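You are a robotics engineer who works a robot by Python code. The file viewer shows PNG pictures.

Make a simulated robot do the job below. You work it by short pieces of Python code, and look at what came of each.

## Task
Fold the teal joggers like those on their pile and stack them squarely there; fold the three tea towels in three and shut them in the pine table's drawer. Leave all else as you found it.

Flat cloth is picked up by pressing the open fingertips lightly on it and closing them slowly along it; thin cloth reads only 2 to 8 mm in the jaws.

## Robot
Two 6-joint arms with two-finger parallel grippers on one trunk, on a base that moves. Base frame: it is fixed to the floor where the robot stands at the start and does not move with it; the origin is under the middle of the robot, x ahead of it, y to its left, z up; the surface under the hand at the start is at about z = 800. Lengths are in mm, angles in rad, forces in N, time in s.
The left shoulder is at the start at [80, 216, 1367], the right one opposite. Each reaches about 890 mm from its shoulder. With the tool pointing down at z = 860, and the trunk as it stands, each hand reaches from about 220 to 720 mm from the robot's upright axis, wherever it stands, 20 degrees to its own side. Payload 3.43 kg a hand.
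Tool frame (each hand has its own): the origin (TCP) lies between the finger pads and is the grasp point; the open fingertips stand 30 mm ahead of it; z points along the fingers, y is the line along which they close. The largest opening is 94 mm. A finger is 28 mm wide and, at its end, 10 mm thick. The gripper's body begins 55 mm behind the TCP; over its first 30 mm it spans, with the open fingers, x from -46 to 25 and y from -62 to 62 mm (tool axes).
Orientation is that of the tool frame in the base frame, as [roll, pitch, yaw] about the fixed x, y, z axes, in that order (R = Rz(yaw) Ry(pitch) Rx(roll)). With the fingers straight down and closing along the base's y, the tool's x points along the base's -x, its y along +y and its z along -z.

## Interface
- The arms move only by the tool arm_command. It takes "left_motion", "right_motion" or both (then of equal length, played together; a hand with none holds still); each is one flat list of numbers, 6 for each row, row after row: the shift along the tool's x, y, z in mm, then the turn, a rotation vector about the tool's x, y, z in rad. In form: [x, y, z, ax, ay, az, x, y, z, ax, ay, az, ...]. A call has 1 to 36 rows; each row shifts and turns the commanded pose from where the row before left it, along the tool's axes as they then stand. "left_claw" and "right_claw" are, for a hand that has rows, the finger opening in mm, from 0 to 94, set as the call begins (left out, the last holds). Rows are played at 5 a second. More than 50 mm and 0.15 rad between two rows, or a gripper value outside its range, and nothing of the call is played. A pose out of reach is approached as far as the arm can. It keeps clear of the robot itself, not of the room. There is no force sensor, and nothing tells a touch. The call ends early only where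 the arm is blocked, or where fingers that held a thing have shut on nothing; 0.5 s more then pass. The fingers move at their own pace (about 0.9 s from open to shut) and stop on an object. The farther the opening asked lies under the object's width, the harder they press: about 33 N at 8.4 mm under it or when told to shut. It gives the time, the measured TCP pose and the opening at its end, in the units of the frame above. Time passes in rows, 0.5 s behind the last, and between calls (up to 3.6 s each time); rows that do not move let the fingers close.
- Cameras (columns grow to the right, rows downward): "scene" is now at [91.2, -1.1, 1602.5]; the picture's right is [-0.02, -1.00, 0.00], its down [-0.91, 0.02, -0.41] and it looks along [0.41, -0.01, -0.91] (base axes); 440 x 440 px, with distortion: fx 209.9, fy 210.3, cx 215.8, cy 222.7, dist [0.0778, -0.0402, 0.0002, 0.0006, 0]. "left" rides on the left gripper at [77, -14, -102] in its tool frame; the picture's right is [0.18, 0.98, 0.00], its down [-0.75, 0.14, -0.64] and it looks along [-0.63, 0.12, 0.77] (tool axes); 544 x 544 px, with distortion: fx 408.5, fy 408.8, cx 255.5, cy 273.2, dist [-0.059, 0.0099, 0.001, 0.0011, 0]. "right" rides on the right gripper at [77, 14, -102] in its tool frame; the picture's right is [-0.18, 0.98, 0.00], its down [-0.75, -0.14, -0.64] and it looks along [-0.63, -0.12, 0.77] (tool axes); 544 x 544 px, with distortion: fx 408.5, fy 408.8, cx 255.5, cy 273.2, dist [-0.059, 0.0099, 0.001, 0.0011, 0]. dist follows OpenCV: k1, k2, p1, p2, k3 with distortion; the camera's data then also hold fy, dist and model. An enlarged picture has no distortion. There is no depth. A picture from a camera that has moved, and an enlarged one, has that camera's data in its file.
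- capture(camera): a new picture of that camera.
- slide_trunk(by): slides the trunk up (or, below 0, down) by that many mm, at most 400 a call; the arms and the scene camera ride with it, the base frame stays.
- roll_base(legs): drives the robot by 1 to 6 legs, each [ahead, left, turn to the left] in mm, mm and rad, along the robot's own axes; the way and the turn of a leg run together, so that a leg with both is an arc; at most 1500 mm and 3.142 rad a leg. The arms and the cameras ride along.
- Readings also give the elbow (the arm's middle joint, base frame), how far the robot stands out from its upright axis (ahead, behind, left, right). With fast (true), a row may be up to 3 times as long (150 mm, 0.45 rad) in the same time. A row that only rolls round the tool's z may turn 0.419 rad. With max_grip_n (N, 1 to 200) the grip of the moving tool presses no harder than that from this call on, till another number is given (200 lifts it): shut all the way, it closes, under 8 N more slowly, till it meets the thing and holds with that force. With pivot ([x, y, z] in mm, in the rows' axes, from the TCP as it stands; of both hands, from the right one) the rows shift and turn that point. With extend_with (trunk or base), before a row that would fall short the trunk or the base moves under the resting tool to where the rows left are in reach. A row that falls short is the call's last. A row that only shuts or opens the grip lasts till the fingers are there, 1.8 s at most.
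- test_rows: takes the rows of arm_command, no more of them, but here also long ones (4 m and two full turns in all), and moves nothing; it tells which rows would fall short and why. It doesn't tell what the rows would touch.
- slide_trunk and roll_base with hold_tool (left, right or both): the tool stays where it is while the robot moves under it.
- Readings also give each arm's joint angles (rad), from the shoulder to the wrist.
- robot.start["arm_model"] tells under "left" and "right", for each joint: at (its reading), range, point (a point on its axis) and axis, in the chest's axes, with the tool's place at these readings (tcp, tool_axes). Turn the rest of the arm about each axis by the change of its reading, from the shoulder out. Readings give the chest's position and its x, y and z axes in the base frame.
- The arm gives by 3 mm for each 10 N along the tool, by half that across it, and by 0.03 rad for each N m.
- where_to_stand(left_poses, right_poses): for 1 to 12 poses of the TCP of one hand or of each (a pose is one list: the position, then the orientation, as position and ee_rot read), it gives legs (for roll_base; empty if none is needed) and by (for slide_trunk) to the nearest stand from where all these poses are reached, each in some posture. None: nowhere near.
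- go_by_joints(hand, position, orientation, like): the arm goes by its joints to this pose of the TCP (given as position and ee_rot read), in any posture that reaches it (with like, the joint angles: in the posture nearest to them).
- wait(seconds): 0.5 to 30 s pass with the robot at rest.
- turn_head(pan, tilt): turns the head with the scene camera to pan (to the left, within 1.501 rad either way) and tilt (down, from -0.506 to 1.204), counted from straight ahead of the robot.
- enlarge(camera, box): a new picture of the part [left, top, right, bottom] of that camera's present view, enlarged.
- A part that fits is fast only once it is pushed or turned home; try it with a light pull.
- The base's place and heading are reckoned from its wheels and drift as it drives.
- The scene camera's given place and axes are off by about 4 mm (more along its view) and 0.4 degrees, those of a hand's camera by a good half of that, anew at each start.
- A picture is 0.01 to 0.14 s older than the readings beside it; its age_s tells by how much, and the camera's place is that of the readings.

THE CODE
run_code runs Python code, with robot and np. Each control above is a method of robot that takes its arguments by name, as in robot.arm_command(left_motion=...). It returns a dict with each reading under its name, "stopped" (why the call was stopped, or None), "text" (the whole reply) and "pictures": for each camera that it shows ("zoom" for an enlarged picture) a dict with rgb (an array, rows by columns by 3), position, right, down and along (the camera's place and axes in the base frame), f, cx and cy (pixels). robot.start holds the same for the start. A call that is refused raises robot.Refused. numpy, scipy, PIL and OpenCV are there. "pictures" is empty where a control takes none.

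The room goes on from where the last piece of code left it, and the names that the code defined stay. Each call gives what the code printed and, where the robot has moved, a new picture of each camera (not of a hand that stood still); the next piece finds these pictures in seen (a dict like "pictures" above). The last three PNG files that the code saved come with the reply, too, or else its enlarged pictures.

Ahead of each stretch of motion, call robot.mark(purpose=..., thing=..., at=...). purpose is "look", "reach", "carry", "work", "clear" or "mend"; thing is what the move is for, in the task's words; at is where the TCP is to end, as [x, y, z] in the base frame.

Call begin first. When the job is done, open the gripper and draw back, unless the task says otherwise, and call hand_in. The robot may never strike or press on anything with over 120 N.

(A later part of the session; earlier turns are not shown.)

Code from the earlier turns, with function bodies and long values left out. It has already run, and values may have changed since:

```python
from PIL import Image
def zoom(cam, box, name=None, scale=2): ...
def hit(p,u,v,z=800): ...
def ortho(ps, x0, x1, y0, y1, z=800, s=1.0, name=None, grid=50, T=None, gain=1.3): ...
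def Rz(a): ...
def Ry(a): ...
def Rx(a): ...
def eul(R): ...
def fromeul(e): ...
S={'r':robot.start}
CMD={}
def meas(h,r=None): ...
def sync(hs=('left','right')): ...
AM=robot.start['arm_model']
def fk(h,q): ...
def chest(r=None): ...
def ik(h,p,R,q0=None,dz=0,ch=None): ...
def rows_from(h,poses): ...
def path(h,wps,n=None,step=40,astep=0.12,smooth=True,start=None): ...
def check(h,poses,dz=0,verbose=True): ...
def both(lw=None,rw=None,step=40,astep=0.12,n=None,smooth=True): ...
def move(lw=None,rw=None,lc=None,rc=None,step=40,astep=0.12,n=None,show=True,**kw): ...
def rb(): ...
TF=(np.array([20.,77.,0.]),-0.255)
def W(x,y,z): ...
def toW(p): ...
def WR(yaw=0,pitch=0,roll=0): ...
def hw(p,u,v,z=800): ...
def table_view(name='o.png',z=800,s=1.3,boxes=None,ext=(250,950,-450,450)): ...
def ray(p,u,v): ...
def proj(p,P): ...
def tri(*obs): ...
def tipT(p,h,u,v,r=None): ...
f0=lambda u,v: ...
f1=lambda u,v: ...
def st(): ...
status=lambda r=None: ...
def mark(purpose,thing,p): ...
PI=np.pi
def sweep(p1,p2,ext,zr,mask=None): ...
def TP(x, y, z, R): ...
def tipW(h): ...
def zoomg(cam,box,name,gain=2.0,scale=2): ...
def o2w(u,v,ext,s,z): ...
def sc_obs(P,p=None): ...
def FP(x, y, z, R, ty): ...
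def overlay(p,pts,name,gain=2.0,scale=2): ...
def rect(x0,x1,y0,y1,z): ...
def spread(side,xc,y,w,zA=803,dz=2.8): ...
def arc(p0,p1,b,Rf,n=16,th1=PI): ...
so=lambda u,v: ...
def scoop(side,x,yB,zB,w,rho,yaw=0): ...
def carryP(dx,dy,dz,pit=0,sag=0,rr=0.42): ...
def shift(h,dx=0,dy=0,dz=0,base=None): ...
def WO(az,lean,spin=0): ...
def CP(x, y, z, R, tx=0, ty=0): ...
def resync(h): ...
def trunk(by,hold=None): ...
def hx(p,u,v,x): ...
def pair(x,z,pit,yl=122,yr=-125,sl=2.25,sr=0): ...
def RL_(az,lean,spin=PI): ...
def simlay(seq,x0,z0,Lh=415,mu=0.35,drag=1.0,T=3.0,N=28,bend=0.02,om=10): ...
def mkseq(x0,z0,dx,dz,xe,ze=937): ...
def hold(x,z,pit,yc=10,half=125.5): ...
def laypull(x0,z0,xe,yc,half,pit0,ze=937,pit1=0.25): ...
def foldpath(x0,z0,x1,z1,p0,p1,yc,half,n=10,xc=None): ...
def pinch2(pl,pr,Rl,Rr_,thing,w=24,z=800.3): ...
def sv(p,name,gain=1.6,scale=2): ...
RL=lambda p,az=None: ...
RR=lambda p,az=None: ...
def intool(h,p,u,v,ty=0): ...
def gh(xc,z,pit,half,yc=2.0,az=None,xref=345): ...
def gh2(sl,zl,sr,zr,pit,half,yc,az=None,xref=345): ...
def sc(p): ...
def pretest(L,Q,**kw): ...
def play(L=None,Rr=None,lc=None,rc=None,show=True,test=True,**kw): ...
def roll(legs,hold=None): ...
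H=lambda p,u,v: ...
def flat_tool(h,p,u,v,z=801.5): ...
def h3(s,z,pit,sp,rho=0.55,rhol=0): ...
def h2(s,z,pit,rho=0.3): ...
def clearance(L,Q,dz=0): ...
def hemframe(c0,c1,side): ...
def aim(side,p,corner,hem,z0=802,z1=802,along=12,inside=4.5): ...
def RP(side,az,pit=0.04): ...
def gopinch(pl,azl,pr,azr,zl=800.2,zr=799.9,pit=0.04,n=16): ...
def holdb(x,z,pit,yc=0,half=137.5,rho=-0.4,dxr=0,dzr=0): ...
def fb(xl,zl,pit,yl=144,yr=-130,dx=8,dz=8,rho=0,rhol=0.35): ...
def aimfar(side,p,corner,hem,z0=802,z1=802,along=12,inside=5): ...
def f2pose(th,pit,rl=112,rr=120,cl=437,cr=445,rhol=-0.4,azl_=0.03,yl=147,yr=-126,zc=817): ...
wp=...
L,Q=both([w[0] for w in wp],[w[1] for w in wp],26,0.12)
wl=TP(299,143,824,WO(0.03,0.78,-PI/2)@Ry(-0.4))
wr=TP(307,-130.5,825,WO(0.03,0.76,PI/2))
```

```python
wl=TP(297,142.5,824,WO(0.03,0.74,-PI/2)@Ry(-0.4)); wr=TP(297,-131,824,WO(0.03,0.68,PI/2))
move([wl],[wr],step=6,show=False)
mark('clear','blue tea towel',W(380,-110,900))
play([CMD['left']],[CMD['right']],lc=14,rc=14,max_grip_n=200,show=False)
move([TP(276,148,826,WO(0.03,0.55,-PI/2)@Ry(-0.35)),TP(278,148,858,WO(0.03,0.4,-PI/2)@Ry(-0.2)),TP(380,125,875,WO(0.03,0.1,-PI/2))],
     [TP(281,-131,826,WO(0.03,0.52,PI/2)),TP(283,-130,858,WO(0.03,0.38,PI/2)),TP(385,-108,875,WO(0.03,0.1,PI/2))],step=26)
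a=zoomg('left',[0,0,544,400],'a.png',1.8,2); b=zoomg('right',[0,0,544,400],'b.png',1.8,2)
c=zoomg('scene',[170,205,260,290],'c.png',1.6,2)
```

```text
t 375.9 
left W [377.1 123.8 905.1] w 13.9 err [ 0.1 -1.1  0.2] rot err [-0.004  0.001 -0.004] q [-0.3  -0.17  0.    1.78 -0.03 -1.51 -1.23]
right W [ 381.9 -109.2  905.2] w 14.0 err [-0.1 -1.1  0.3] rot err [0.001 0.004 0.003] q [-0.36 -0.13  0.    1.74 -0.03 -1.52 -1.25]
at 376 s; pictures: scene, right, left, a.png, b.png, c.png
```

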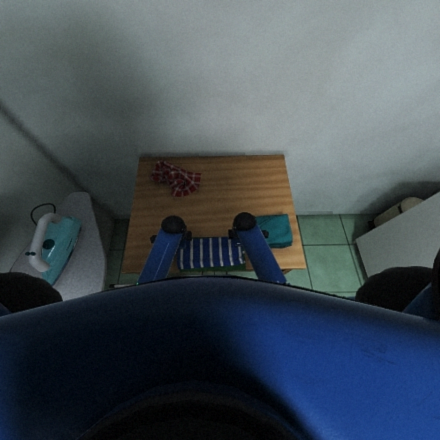

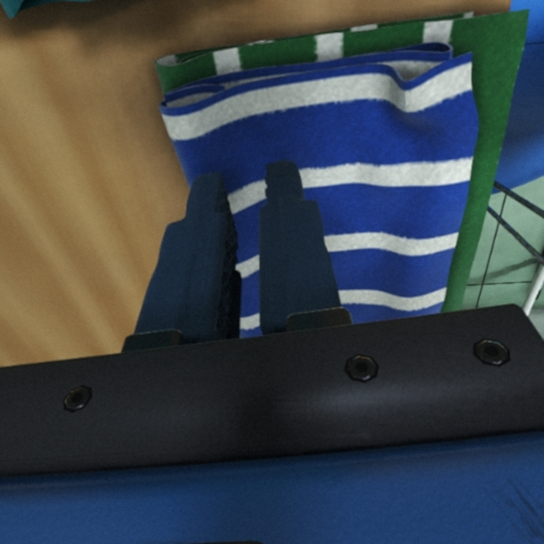

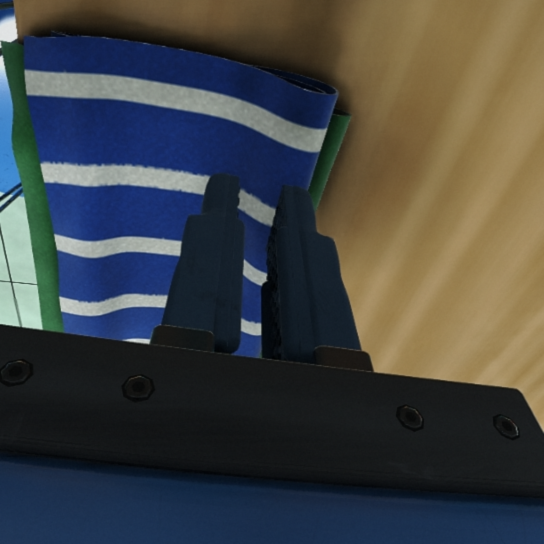

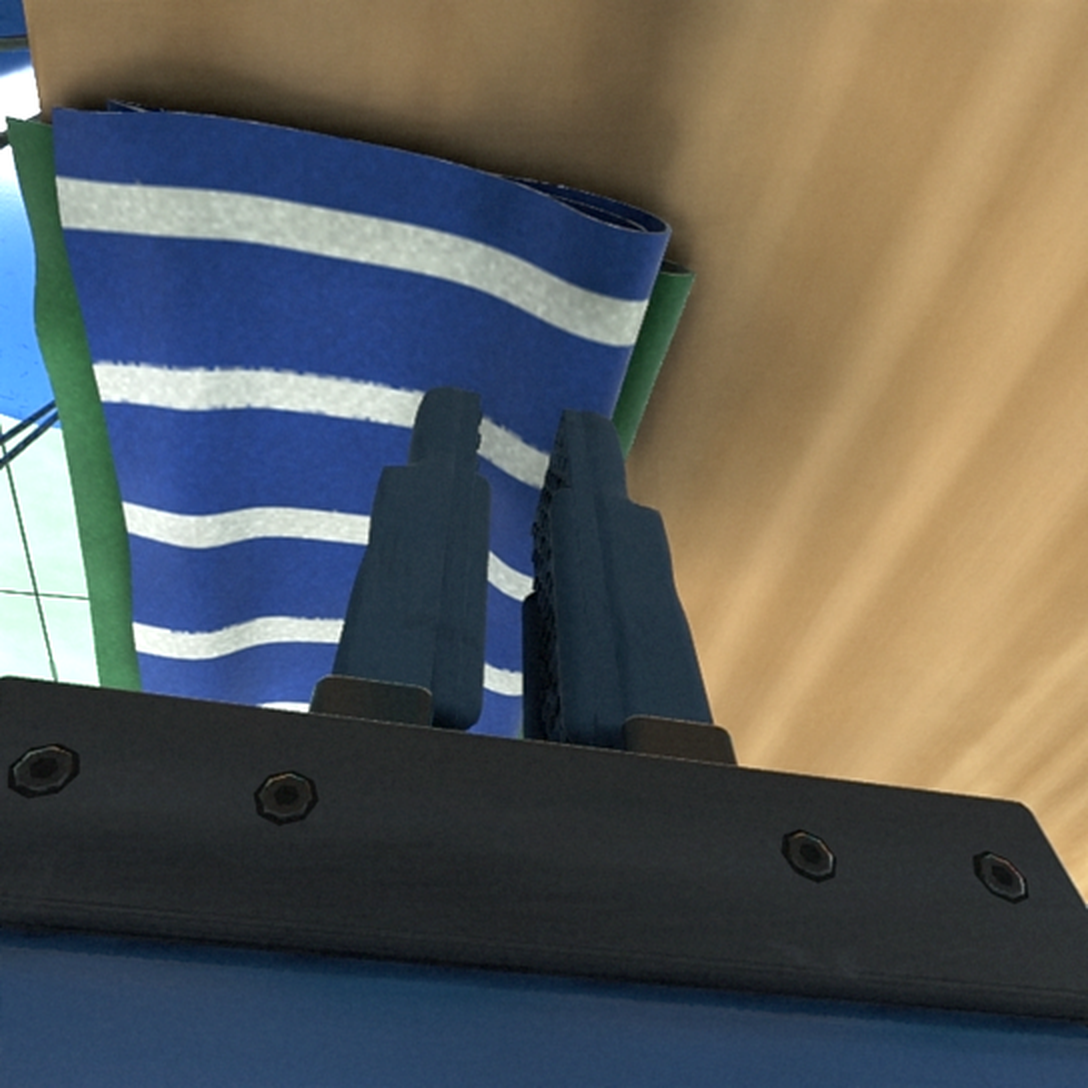

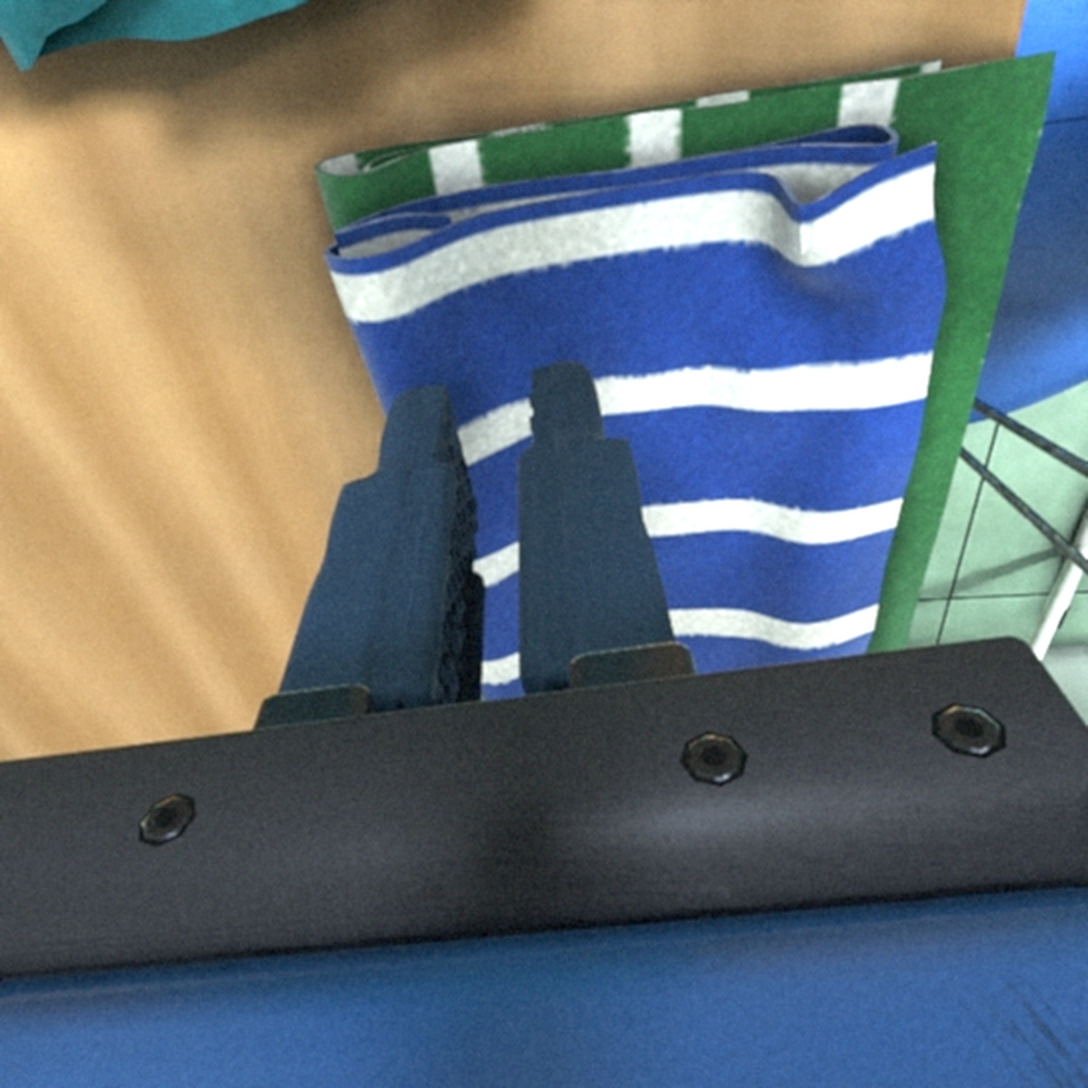

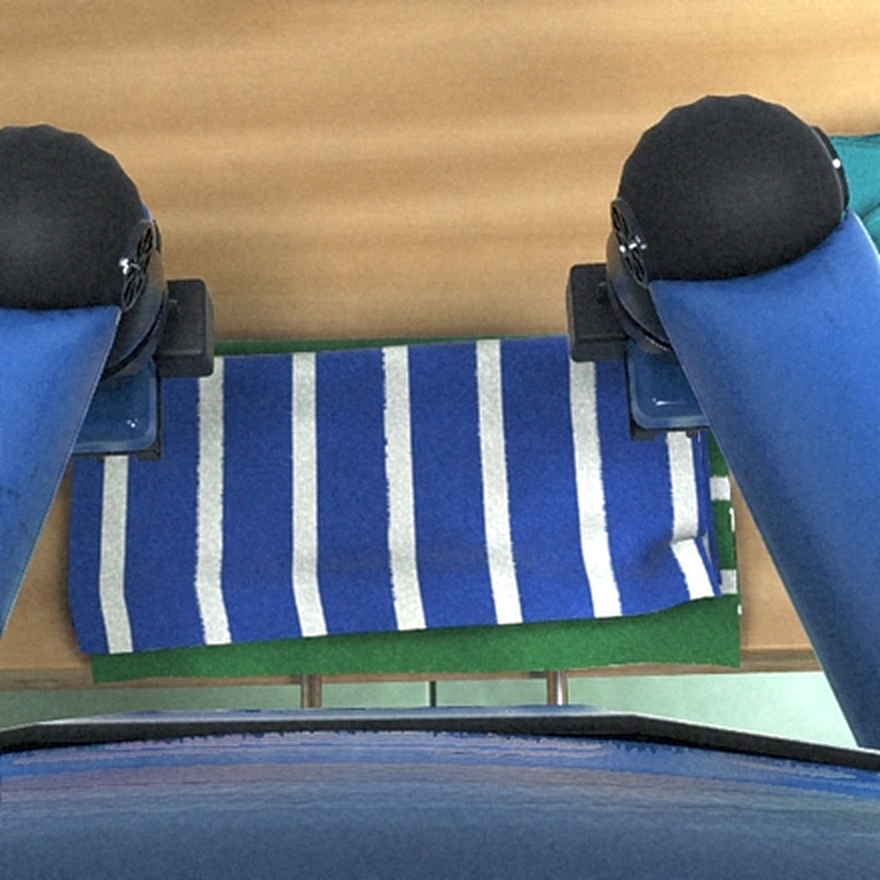

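```python
st()
```

```text
t 375.9 
left W [377.1 123.8 905.1] w 13.9 err [ 0.1 -1.1  0.2] rot err [-0.004  0.001 -0.004] q [-0.3  -0.17  0.    1.78 -0.03 -1.51 -1.23]
right W [ 381.9 -109.2  905.2] w 14.0 err [-0.1 -1.1  0.3] rot err [0.001 0.004 0.003] q [-0.36 -0.13  0.    1.74 -0.03 -1.52 -1.25]
at 376 s; pictures: none, as the robot has not moved
```

```python
zs,raw=table_view()
pc=robot.capture(camera='scene')['pictures']['scene']
Image.fromarray(pc['rgb']).resize((1100,1100),Image.LANCZOS).save('s.png')
```

```text
at 376 s; pictures: o.png, s.png
```

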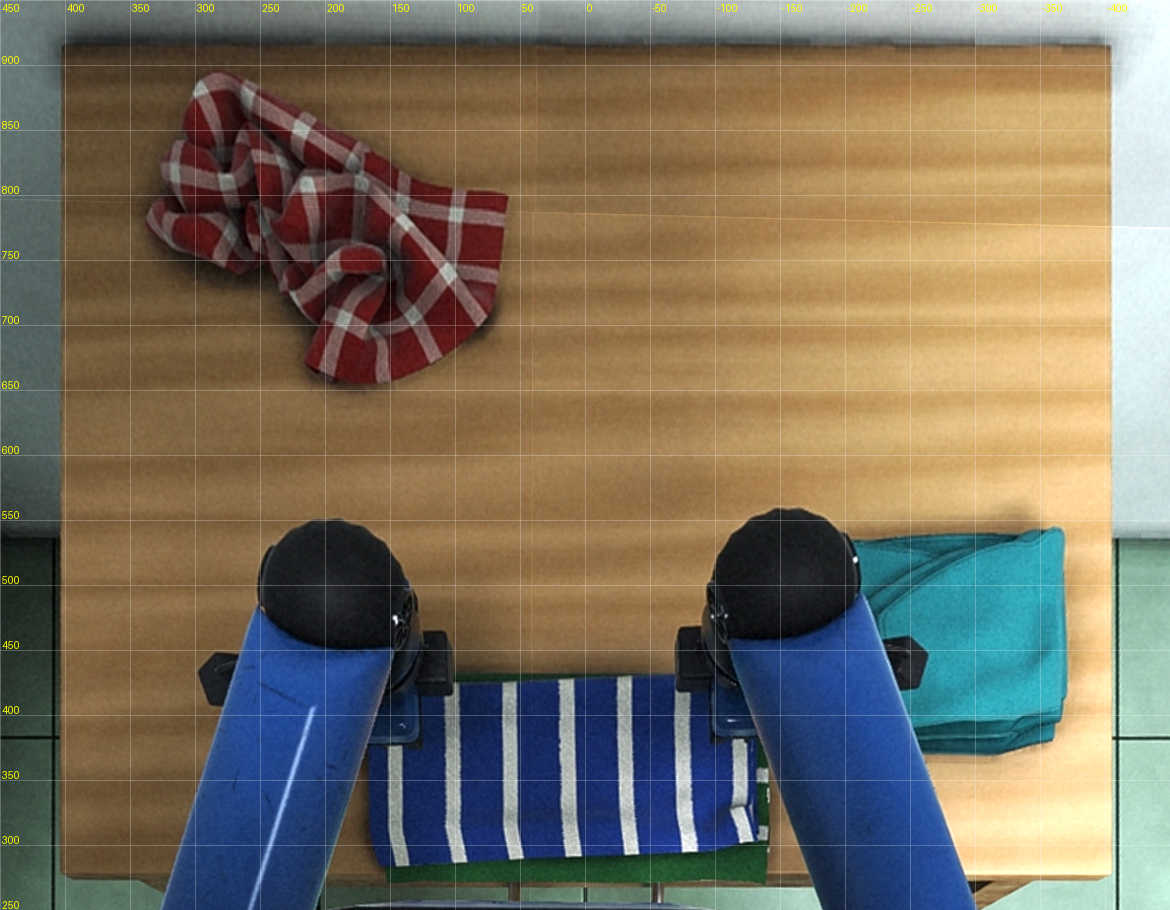

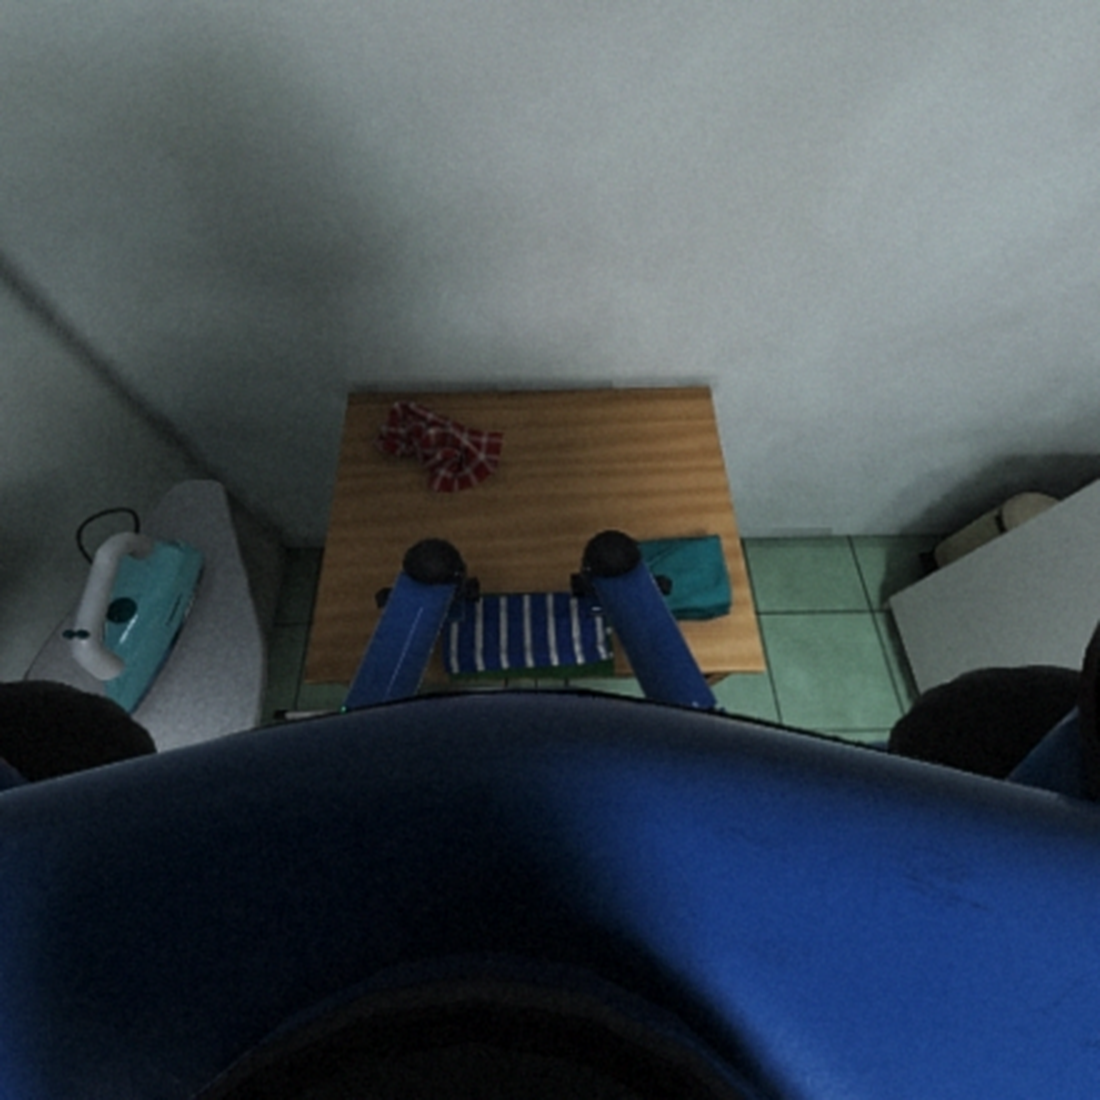

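```python
pl_=zoomg('left',[0,0,544,544],'a.png',1.6,2)
pr_=zoomg('right',[0,0,544,544],'b.png',1.6,2)
print(S['r']['text'])
```

```text
time: 375.9
left_position: [416.1, 101.7, 905.1]
left_ee_rot: [3.042, 0.004, 1.342]
left_grip_width: 13.9
left_joint angles: [-0.304, -0.173, 0.0, 1.78, -0.03, -1.511, -1.232]
left_elbow: [128.0, 278.0, 1135.0]
right_position: [362.0, -125.0, 905.2]
right_ee_rot: [-3.046, 0.0, -1.793]
right_grip_width: 14.0
right_joint angles: [-0.365, -0.133, 0.0, 1.744, -0.03, -1.52, -1.246]
right_elbow: [26.0, -153.0, 1134.0]
left joints allow a turn about the tool's z of: [1.745, -4.189]
right joints allow a turn about the tool's z of: [4.189, -1.745]
trunk travel left (down, up): [-829.0, 11.0]
robot x, y, heading: [13.8, 75.7, -0.263]
stands out: [430.0, 360.0, 360.0, 360.0]
chest position: [15.8, 76.9, 1497.8]
chest axes: [[0.9656, -0.2602, 0.0004], [0.2602, 0.9656, -0.0001], [-0.0004, 0.0002, 1.0]]
head pan, tilt: [-0.017, 1.15]
at 376 s; pictures: a.png, b.png
```

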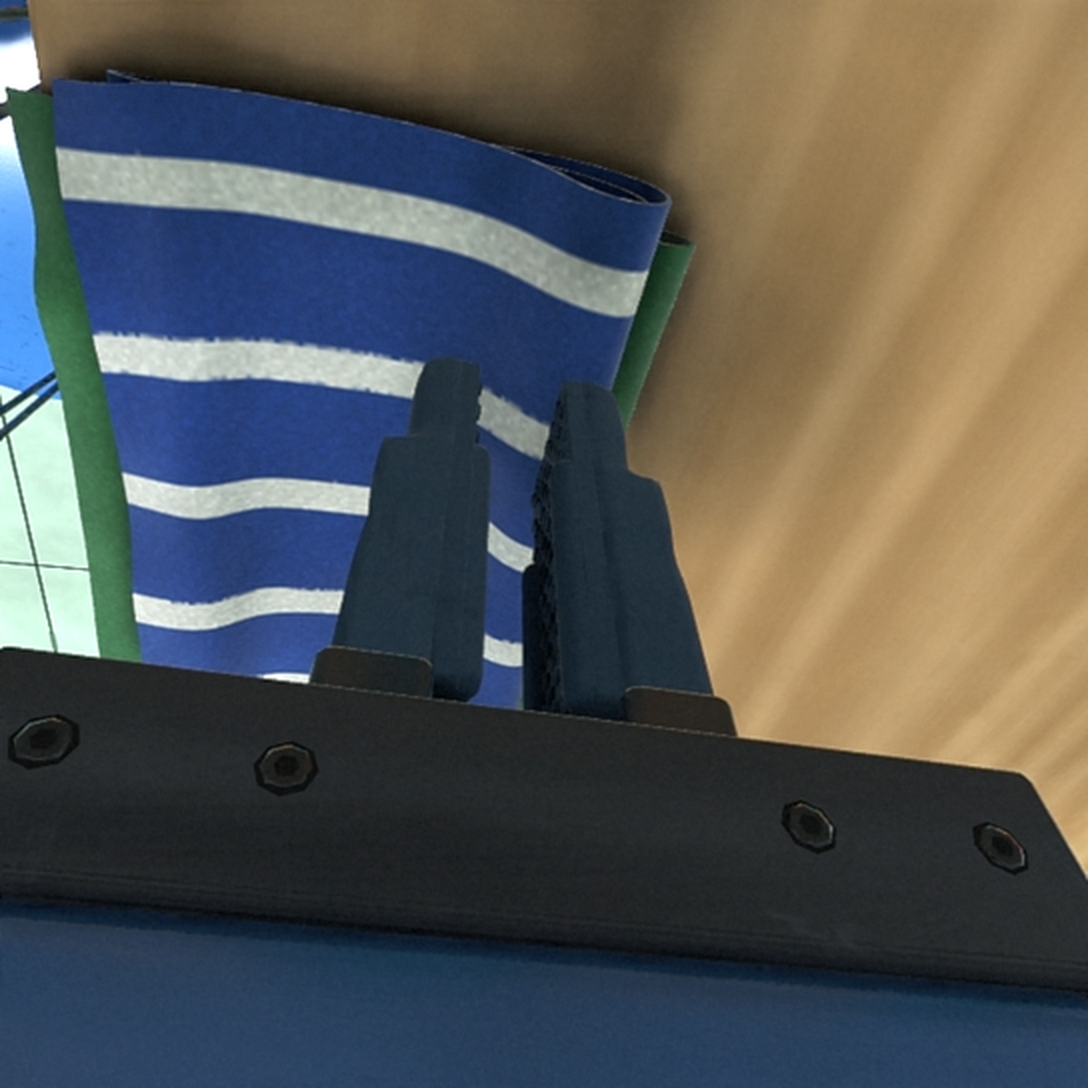

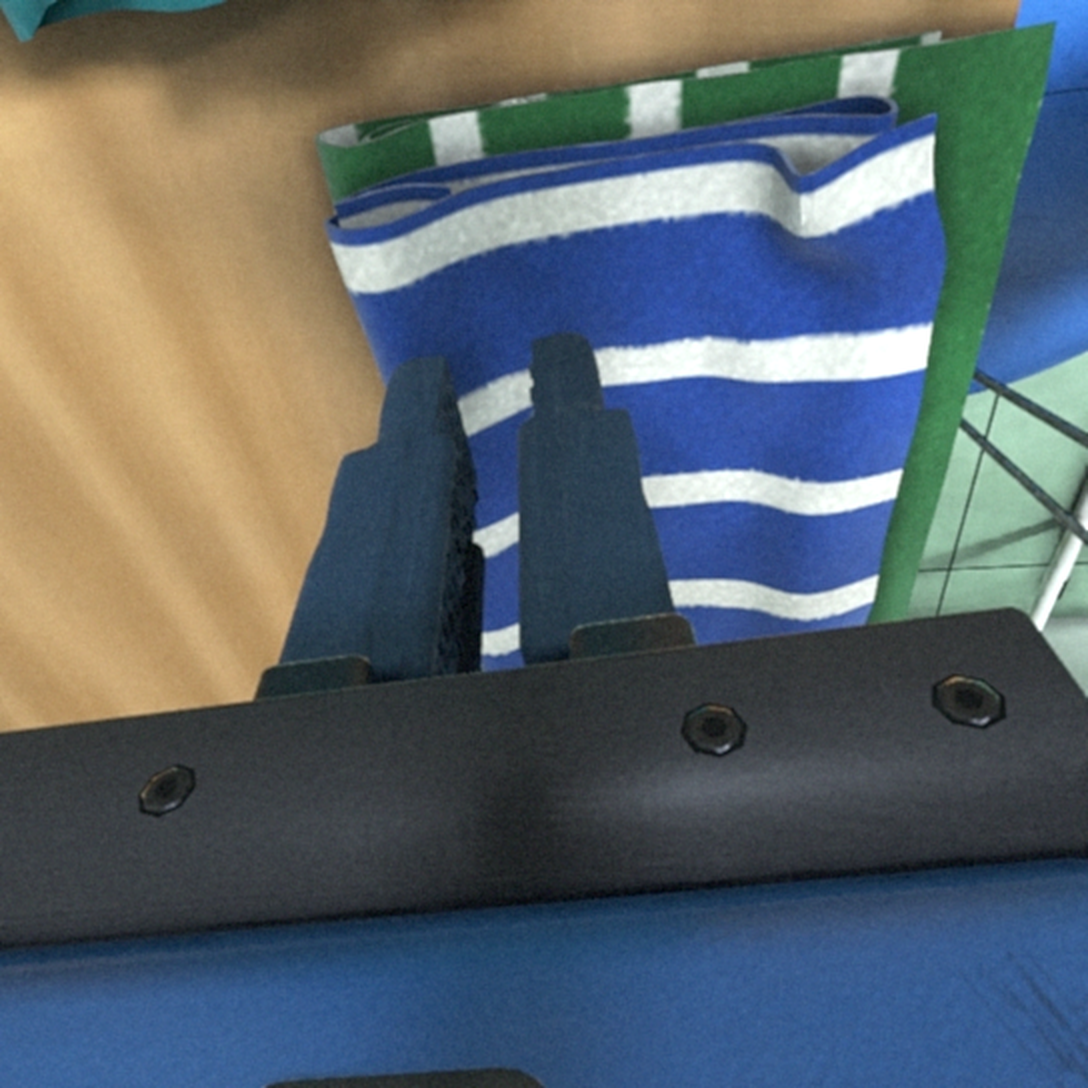

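```python
z1=zoomg('scene',[145,150,215,220],'a.png',1.8,2)
print(np.round(AM['right']['range'],2)); print(np.round(AM['left']['range'],2))
c0,C0=chest()
def CH(dx=0,z=None,dy=0): 
    c=c0+Rz(TF[1])@np.array([dx,dy,0.]); 
    if z is not None: c[2]=z
    return (c,C0)
def ikm(h,P,ch,seeds=None):
    best=None
    for q7 in (-1.2,-2.5,0.3,1.8):
        q0=np.array(S['r'][h+'_joint angles'],float); q0[6]=q7; q0[0]=-0.9; q0[3]=0.8; q0[5]=-1.0
        q,e,_=ik(h,*P,q0,0,ch)
        if best is None or e<best[1]-0.01: best=(q,e)
    return best
for z in (1360,1300,1260,1200):
    for lean in (0,0.15,0.3,0.45):
        R=WO(0.45,lean,PI/2+2.1-0.45)
        q,e=ikm('right',TP(792,60,800,R),CH(75,z))
        R2=WO(-0.2,lean,-PI/2+2.2+0.2)
        q2,e2=ikm('left',TP(792,60,800,R2),CH(75,z))
        print(z,lean,'R',round(e,1),q.round(2),'L',round(e2,1),q2.round(2))
```

```text
[[-1.87  1.87]
 [-1.15  2.16]
 [ 0.    0.  ]
 [ 0.03  2.57]
 [-2.86  2.86]
 [-2.01  2.01]
 [-3.    3.  ]]
[[-1.87  1.87]
 [-1.15  2.16]
 [ 0.    0.  ]
 [ 0.03  2.57]
 [-2.86  2.86]
 [-2.01  2.01]
 [-3.    3.  ]]
1360 0 R 66.7 [-0.41  1.    0.    0.22  0.01 -1.01  3.  ] L 37.3 [-0.23  0.99  0.    0.22 -0.   -1.09  0.87]
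1360 0.15 R 45.3 [-0.41  0.99  0.    0.22  0.02 -0.92  3.  ] L 15.4 [-0.23  0.98  0.    0.22 -0.01 -1.    0.87]
1360 0.3 R 25.3 [-0.41  0.96  0.    0.22  0.02 -0.81  3.  ] L 0.0 [-0.23  0.82  0.    0.5  -0.01 -1.02  0.88]
1360 0.45 R 7.4 [-0.41  0.94  0.    0.22  0.03 -0.69  2.99] L 0.0 [-0.23  0.64  0.    0.79 -0.02 -0.98  0.88]
1300 0 R 47.8 [-0.41  1.09  0.    0.22  0.01 -1.15  3.  ] L 18.4 [-0.23  1.08  0.    0.22 -0.   -1.23  0.87]
1300 0.15 R 25.3 [-0.41  1.07  0.    0.22  0.01 -1.06  3.  ] L 0.0 [-0.23  0.94  0.    0.49 -0.01 -1.27  0.87]
1300 0.3 R 3.7 [-0.41  1.06  0.    0.22  0.02 -0.96  3.  ] L 0.0 [-0.23  0.73  0.    0.85 -0.01 -1.29  0.87]
1300 0.45 R 0.4 [-0.41  0.79  0.    0.7   0.03 -1.05  3.  ] L 0.0 [-0.23  0.6   0.    1.05 -0.02 -1.2   0.87]
1260 0 R 37.6 [-0.41  1.14  0.    0.22  0.01 -1.23  3.  ] L 8.1 [-0.23  1.14  0.    0.22 -0.   -1.33  0.87]
1260 0.15 R 14.5 [-0.41  1.13  0.    0.22  0.01 -1.15  3.  ] L 0.0 [-0.23  0.89  0.    0.71 -0.01 -1.45  0.87]
1260 0.3 R 1.6 [-0.41  0.95  0.    0.57  0.02 -1.22  3.  ] L 0.0 [-0.23  0.73  0.    0.99 -0.01 -1.42  0.87]
1260 0.45 R 1.0 [-0.41  0.77  0.    0.87  0.03 -1.19  3.  ] L 0.0 [-0.23  0.61  0.    1.17 -0.02 -1.32  0.87]
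1200 0 R 25.6 [-0.41  1.23  0.    0.22  0.01 -1.36  3.  ] L 0.0 [-0.23  1.1   0.    0.48 -0.   -1.58  0.87]
1200 0.15 R 2.8 [-0.41  1.23  0.    0.2   0.01 -1.28  3.  ] L 0.0 [-0.23  0.89  0.    0.9  -0.01 -1.64  0.87]
1200 0.3 R 2.3 [-0.41  0.92  0.    0.8   0.02 -1.43  3.  ] L 0.0 [-0.23  0.75  0.    1.13 -0.01 -1.59  0.87]
1200 0.45 R 1.9 [-0.41  0.78  0.    1.04  0.03 -1.37  3.  ] L 0.0 [-0.23  0.64  0.    1.3  -0.02 -1.49  0.87]
at 376 s; pictures: a.png
```

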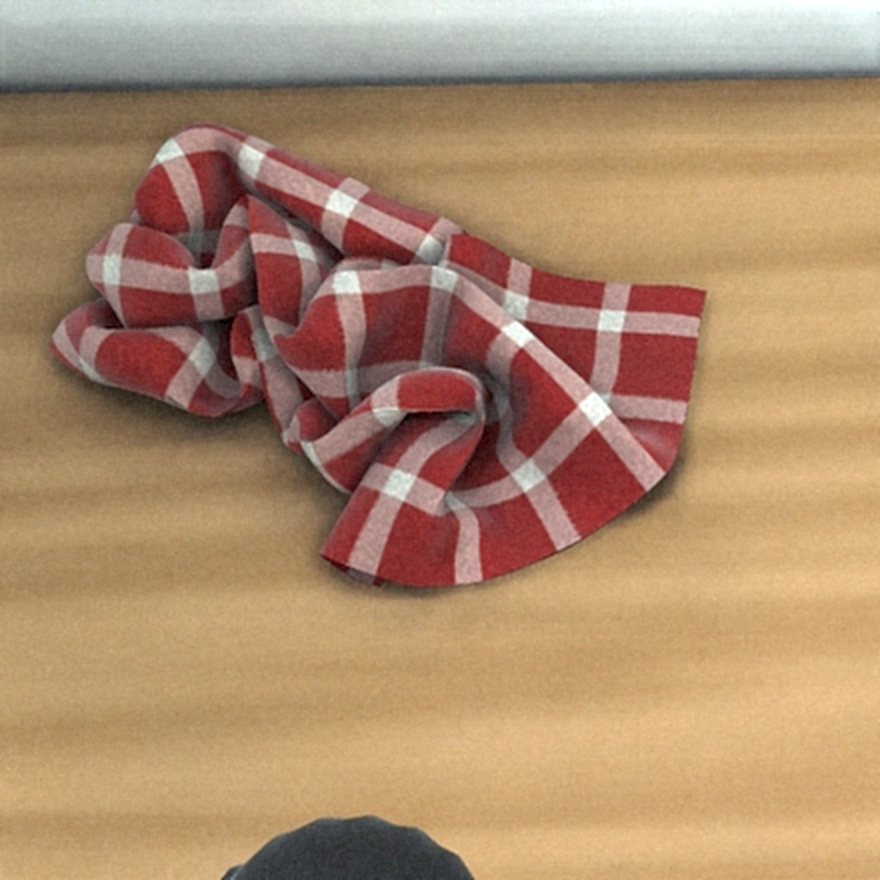

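```python
for nm,(u,v) in dict(A=(706,289),e1=(690,400),l1=(620,283),tuck=(321,553),B=(377,585)).items(): print(nm,hw(z1,u/2,v/2,801))
FL=Rz(PI)
for z in (1260,1230,1200):
    for lean in (0.15,0.2,0.25,0.3):
        R=WO(0.48,lean,0)@Rx(-0.06)
        q,e=ikm('right',TP(795,60,800,R),CH(75,z)); print(z,lean,round(e,1),q.round(2))
print('left park')
for pit in (0.2,0.4,0.6):
    q,e=ikm('left',TP(570,250,930,WO(-0.3,pit,-PI/2)),CH(75,1230)); print(pit,round(e,1),q.round(2))
print('hang/lay')
for z in (1360,1420,1498):
    for (x,zz,pit) in ((757,1277,0.8),(757,1277,1.0),(600,1130,0.6),(600,1130,0.8),(459,947,0.25),(459,947,0.45),(745,800,0.06)):
        q,e=ikm('left',TP(x,190,zz,WR(-PI/2,pit)),CH(75,z)); q2,e2=ikm('right',TP(x,-85,zz,WR(-PI/2,pit)),CH(75,z)); print(z,x,zz,pit,round(e,1),q[[3,5]].round(2),round(e2,1),q2[[3,5]].round(2))
```

```text
A [798.9  58.1 801. ]
e1 [741.9  64.7 801. ]
l1 [803.   95.1 801. ]
tuck [670.6 215.3 801. ]
B [654.8 191.5 801. ]
1260 0.15 17.3 [-0.39  1.13  0.    0.22  0.08 -1.15 -0.13]
1260 0.2 9.9 [-0.39  1.13  0.    0.22  0.09 -1.12 -0.13]
1260 0.25 2.5 [-0.39  1.12  0.    0.22  0.1  -1.09 -0.14]
1260 0.3 0.0 [-0.38  0.99  0.    0.49  0.1  -1.18 -0.14]
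1230 0.15 10.4 [-0.39  1.18  0.    0.22  0.08 -1.22 -0.12]
1230 0.2 2.8 [-0.39  1.17  0.    0.22  0.09 -1.19 -0.13]
1230 0.25 0.0 [-0.39  1.04  0.    0.49  0.09 -1.29 -0.13]
1230 0.3 0.0 [-0.38  0.95  0.    0.65  0.09 -1.31 -0.12]
1200 0.15 4.5 [-0.39  1.22  0.    0.22  0.08 -1.28 -0.12]
1200 0.2 0.0 [-0.39  1.11  0.    0.44  0.08 -1.36 -0.12]
1200 0.25 0.0 [-0.39  1.01  0.    0.63  0.09 -1.41 -0.11]
1200 0.3 0.0 [-0.38  0.95  0.    0.76  0.09 -1.41 -0.11]
left park
0.2 66.4 [ 0.15  0.19  0.    2.28  0.12 -2.01 -1.93]
0.4 34.1 [ 0.2   0.17  0.    2.34  0.23 -2.01 -1.91]
0.6 0.7 [ 0.26  0.16  0.    2.4   0.33 -2.01 -1.9 ]
hang/lay
1360 757 1277 0.8 1.1 [ 1.95 -2.01] 0.0 [ 1.86 -1.97]
1360 757 1277 1.0 0.0 [ 2.08 -1.81] 0.0 [ 1.99 -1.77]
1360 600 1130 0.6 26.1 [ 2.43 -2.01] 22.9 [ 2.33 -2.01]
1360 600 1130 0.8 0.0 [ 2.5  -1.94] 0.0 [ 2.4  -1.92]
1360 459 947 0.25 3.1 [ 2.43 -2.01] 6.7 [ 2.33 -2.01]
1360 459 947 0.45 0.0 [ 2.5  -1.75] 0.0 [ 2.4  -1.82]
1360 745 800 0.06 0.0 [ 0.7  -1.37] 0.0 [ 0.44 -1.25]
1420 757 1277 0.8 0.0 [ 1.98 -1.89] 0.0 [ 1.89 -1.86]
1420 757 1277 1.0 0.0 [ 2.09 -1.67] 0.0 [ 2.   -1.64]
1420 600 1130 0.6 0.0 [ 2.36 -1.98] 0.0 [ 2.26 -1.97]
1420 600 1130 0.8 0.0 [ 2.44 -1.7 ] 0.0 [ 2.34 -1.72]
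1420 459 947 0.25 0.0 [ 2.29 -1.81] 0.0 [ 2.2  -1.84]
1420 459 947 0.45 0.0 [ 2.35 -1.52] 0.0 [ 2.26 -1.61]
1420 745 800 0.06 9.1 [ 0.22 -1.01] 20.8 [ 0.22 -0.98]
1498 757 1277 0.8 0.0 [ 1.97 -1.71] 0.0 [ 1.88 -1.68]
1498 757 1277 1.0 0.0 [ 2.05 -1.46] 0.0 [ 1.96 -1.45]
1498 600 1130 0.6 0.0 [ 2.26 -1.71] 0.0 [ 2.16 -1.72]
1498 600 1130 0.8 0.0 [ 2.3  -1.41] 0.0 [ 2.21 -1.46]
1498 459 947 0.25 0.0 [ 2.08 -1.55] 0.0 [ 2.   -1.59]
1498 459 947 0.45 0.0 [ 2.13 -1.26] 0.0 [ 2.04 -1.36]
1498 745 800 0.06 47.2 [ 0.22 -0.8 ] 58.8 [ 0.22 -0.78]
at 376 s; pictures: none, as the robot has not moved
```

```python
def joints(h,P,ch):
    q,e=ikm(h,P,ch); _,_,pts=ik(h,*P,q,0,ch); return q,e,[toW(x).round() for x in pts]
for h,P,z in (('right',TP(795,60,800,WO(0.48,0.2,0)@Rx(-0.06)),1200),('right',TP(765,45,890,WO(0.48,0.25,0)),1200),('right',TP(640,-130,830,WO(0.58,0.1,-PI/2)),1200),('right',TP(640,-130,830,WO(0.58,0.1,-PI/2)),1300),
              ('left',TP(640,290,940,WO(0,0.5,-PI/2)),1200),('left',TP(640,310,1000,WO(0,0.7,-PI/2)),1200),('left',TP(650,150,800,WO(-0.58,0.06,-PI/2)),1200),('left',TP(650,150,800,WO(-0.58,0.06,-PI/2)),1300)):
    q,e,pts=joints(h,P,CH(75,z)); print(h,z,round(e,1),q.round(2)); print('    ',[list(p) for p in pts])
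print(toW(S['r']['left_elbow']),[toW(x).round() for x in ik('left',*CMD['left'])[2]])
```

```text
right 1200 0.0 [-0.39  1.11  0.    0.44  0.08 -1.36 -0.12]
     [[np.float64(149.0), np.float64(-217.0), np.float64(1302.0)], [np.float64(149.0), np.float64(-217.0), np.float64(1200.0)], [np.float64(239.0), np.float64(-181.0), np.float64(1152.0)], [np.float64(466.0), np.float64(-91.0), np.float64(1072.0)], [np.float64(560.0), np.float64(-54.0), np.float64(1033.0)], [np.float64(760.0), np.float64(26.0), np.float64(1030.0)], [np.float64(771.0), np.float64(36.0), np.float64(961.0)]]
right 1200 0.0 [-0.4   0.92  0.    1.11  0.02 -1.78 -0.08]
     [[np.float64(149.0), np.float64(-217.0), np.float64(1302.0)], [np.float64(149.0), np.float64(-217.0), np.float64(1200.0)], [np.float64(229.0), np.float64(-184.0), np.float64(1134.0)], [np.float64(436.0), np.float64(-98.0), np.float64(1010.0)], [np.float64(535.0), np.float64(-56.0), np.float64(1022.0)], [np.float64(713.0), np.float64(18.0), np.float64(1118.0)], [np.float64(729.0), np.float64(26.0), np.float64(1050.0)]]
right 1200 27.3 [-0.16  0.44  0.    1.77  0.05 -2.01  1.17]
     [[np.float64(149.0), np.float64(-217.0), np.float64(1302.0)], [np.float64(149.0), np.float64(-217.0), np.float64(1200.0)], [np.float64(194.0), np.float64(-210.0), np.float64(1102.0)], [np.float64(333.0), np.float64(-188.0), np.float64(887.0)], [np.float64(436.0), np.float64(-172.0), np.float64(918.0)], [np.float64(608.0), np.float64(-145.0), np.float64(1046.0)], [np.float64(621.0), np.float64(-140.0), np.float64(977.0)]]
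right 1300 0.0 [-0.17  0.38  0.    1.58  0.04 -1.87  1.16]
     [[np.float64(149.0), np.float64(-217.0), np.float64(1402.0)], [np.float64(149.0), np.float64(-217.0), np.float64(1300.0)], [np.float64(189.0), np.float64(-211.0), np.float64(1199.0)], [np.float64(316.0), np.float64(-191.0), np.float64(978.0)], [np.float64(423.0), np.float64(-174.0), np.float64(982.0)], [np.float64(620.0), np.float64(-143.0), np.float64(1064.0)], [np.float64(626.0), np.float64(-139.0), np.float64(994.0)]]
left 1200 18.9 [ 0.21  0.39  0.    2.19  0.11 -2.01 -1.69]
     [[np.float64(152.0), np.float64(214.0), np.float64(1302.0)], [np.float64(152.0), np.float64(214.0), np.float64(1200.0)], [np.float64(193.0), np.float64(222.0), np.float64(1100.0)], [np.float64(322.0), np.float64(249.0), np.float64(880.0)], [np.float64(406.0), np.float64(266.0), np.float64(946.0)], [np.float64(518.0), np.float64(289.0), np.float64(1129.0)], [np.float64(557.0), np.float64(290.0), np.float64(1070.0)]]
left 1200 11.9 [ 0.29  0.44  0.    2.3   0.21 -2.01 -1.69]
     [[np.float64(152.0), np.float64(214.0), np.float64(1302.0)], [np.float64(152.0), np.float64(214.0), np.float64(1200.0)], [np.float64(197.0), np.float64(227.0), np.float64(1102.0)], [np.float64(334.0), np.float64(266.0), np.float64(889.0)], [np.float64(404.0), np.float64(287.0), np.float64(968.0)], [np.float64(484.0), np.float64(310.0), np.float64(1168.0)], [np.float64(532.0), np.float64(310.0), np.float64(1116.0)]]
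left 1200 15.6 [-0.11  0.45  0.    1.67  0.03 -2.01 -2.02]
     [[np.float64(152.0), np.float64(214.0), np.float64(1302.0)], [np.float64(152.0), np.float64(214.0), np.float64(1200.0)], [np.float64(200.0), np.float64(208.0), np.float64(1103.0)], [np.float64(343.0), np.float64(192.0), np.float64(891.0)], [np.float64(449.0), np.float64(180.0), np.float64(912.0)], [np.float64(632.0), np.float64(159.0), np.float64(1025.0)], [np.float64(639.0), np.float64(156.0), np.float64(955.0)]]
left 1300 0.0 [-0.11  0.4   0.    1.46  0.03 -1.8  -2.03]
     [[np.float64(152.0), np.float64(214.0), np.float64(1402.0)], [np.float64(152.0), np.float64(214.0), np.float64(1300.0)], [np.float64(194.0), np.float64(209.0), np.float64(1200.0)], [np.float64(325.0), np.float64(194.0), np.float64(980.0)], [np.float64(433.0), np.float64(182.0), np.float64(973.0)], [np.float64(638.0), np.float64(158.0), np.float64(1035.0)], [np.float64(642.0), np.float64(156.0), np.float64(965.0)]]
[  53.8063088   221.74282657 1135.        ] [array([  77.,  214., 1600.]), array([  77.,  214., 1498.]), array([  60.,  220., 1391.]), array([  53.,  222., 1135.]), array([ 151.,  190., 1101.]), array([ 357.,  124., 1109.]), array([ 364.,  125., 1039.])]
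at 376 s; pictures: none, as the robot has not moved
```

```python
RA=WO(0.48,0.2,0)@Rx(-0.06)
PL=TP(745,300,905,WO(0,0.35,-PI/2)); PR=TP(778,50,865,RA)
for h,P in (('left',PL),('right',PR)):
    q,e,pts=joints(h,P,CH(75,1200)); print(h,round(e,1),q.round(2),pts[3],pts[4])
dz=c0[2]-1200
PL0=shift('left',-75,0,dz,PL); PR0=shift('right',-75,0,dz,PR)
L,Q=both([TP(520,200,1030,WO(0,0.3,-PI/2)),PL0],[TP(540,-50,1020,WO(0.25,0.25,PI/4)),PR0],step=45)
print(check('left',L)[0],check('right',Q)[0],clearance(L,Q),pretest(L,Q))
```

```text
left 0.0 [ 0.18  0.68  0.    1.62  0.06 -1.95 -1.71] [406. 257. 942.] [505. 273. 982.]
right 0.0 [-0.38  1.    0.    0.88  0.08 -1.68 -0.09] [ 451.  -99. 1035.] [ 552.  -59. 1030.]
3.524035973427607e-11 2.7865627521232747e-12 [236. 239. 242. 246. 249. 254. 256. 256. 257. 258. 259. 259. 260.] every row is in reach
at 376 s; pictures: scene
```

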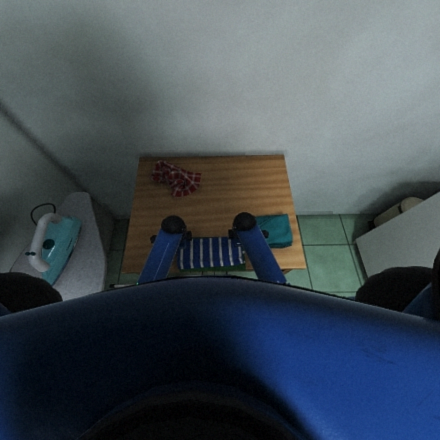

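```python
mark('reach','red tea towel',PR[0])
play(L,Q,lc=24,rc=25,show=False)
roll([[75,0,0.008]])
trunk(1200-S['r']['chest position'][2]); st()
print(tipW('left'),tipW('right'))
```

```text
base [87.9, 59.6, -0.264] 
chest z 1199.8
t 385.0 
left W [733.  300.6 933.8] w 23.8 err [-0.3 -1.   0.7] rot err [0. 0. 0.] q [ 0.17  0.68  0.    1.62  0.06 -1.96 -1.7 ]
right W [772.6  48.4 894.4] w 25.0 err [-0.3 -1.   0.7] rot err [0. 0. 0.] q [-0.39  1.    0.    0.88  0.08 -1.69 -0.09]
[743.3 300.6 905.6] [776.9  52.7 865. ]
at 385 s; pictures: scene, right, left
```

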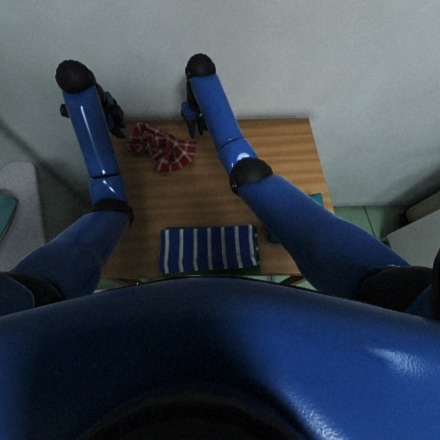

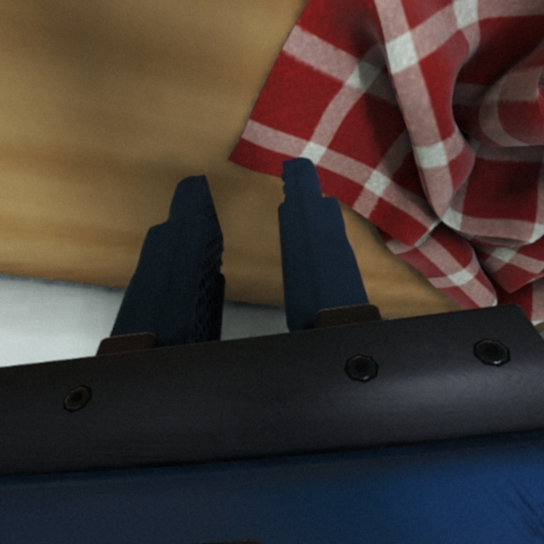

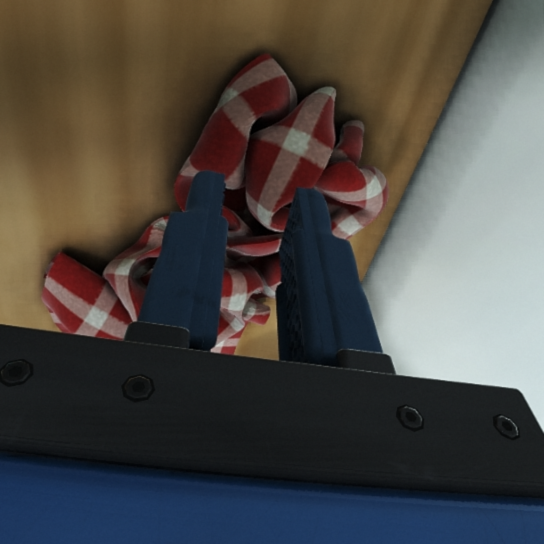

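```python
pr_=zoomg('right',[150,20,400,270],'a.png',1.5,2)
ps=zoomg('scene',[115,105,215,205],'b.png',1.8,2)
```

```text
at 385 s; pictures: a.png, b.png
```

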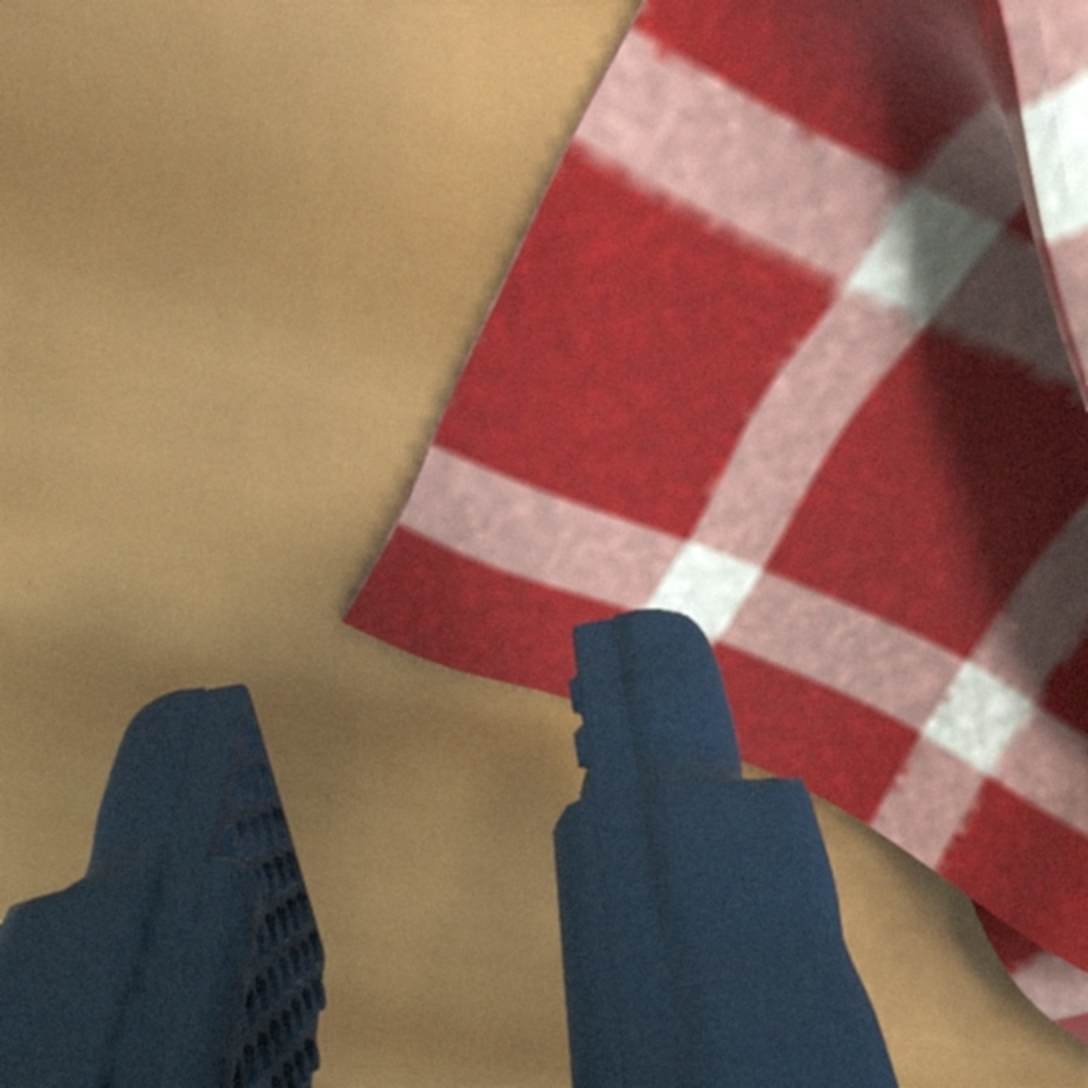

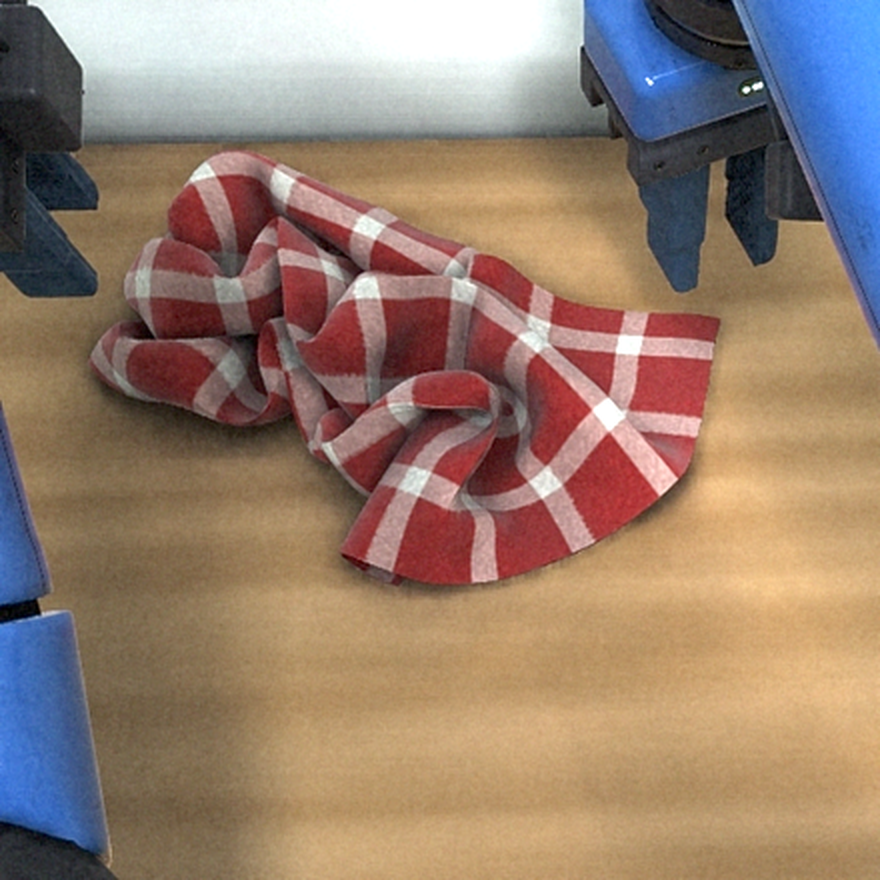

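```python
print(tri(H(pr_,343,620),H(ps,720,317)))
for z in (801,803,806): print(z,hw(pr_,343/2,620/2,z),hw(ps,360,158.5,z))
print('hem',hw(pr_,575/2,137/2,802),'long',hw(pr_,570/2,696/2,802))
print('ridge',tri(H(pr_,930,250),H(ps,618,425)))
```

```text
(array([815.6,  58. , 780.9]), [1.8, 1.8])
801 [801.3  51.8 801. ] [796.9  57.8 801. ]
803 [800.   51.3 803. ] [794.9  57.6 803. ]
806 [798.1  50.6 806. ] [791.9  57.3 806. ]
hem [741.6  59.2 802. ] long [804.5  82.6 802. ]
ridge (array([744.3, 103.1, 792.5]), [0.8, 0.8])
at 385 s; pictures: none, as the robot has not moved
```

```python
pA=np.array([799.3,59.3])
move(None,[TP(795,58,825,RA),TP(*pA,806,RA)],step=22)
pr_=zoomg('right',[150,80,350,280],'a.png',1.7,2)
```

```text
t 386.8 
left W [733.2 300.6 932.9] w 23.8 err [-0.1 -1.  -0.2] rot err [0. 0. 0.] q [ 0.17  0.68  0.    1.62  0.06 -1.96 -1.7 ]
right W [794.2  53.2 835.3] w 25.0 err [-0.7 -1.7 -0. ] rot err [-0.003  0.002  0.003] q [-0.38  1.12  0.    0.44  0.08 -1.37 -0.12]
at 387 s; pictures: scene, right, a.png
```

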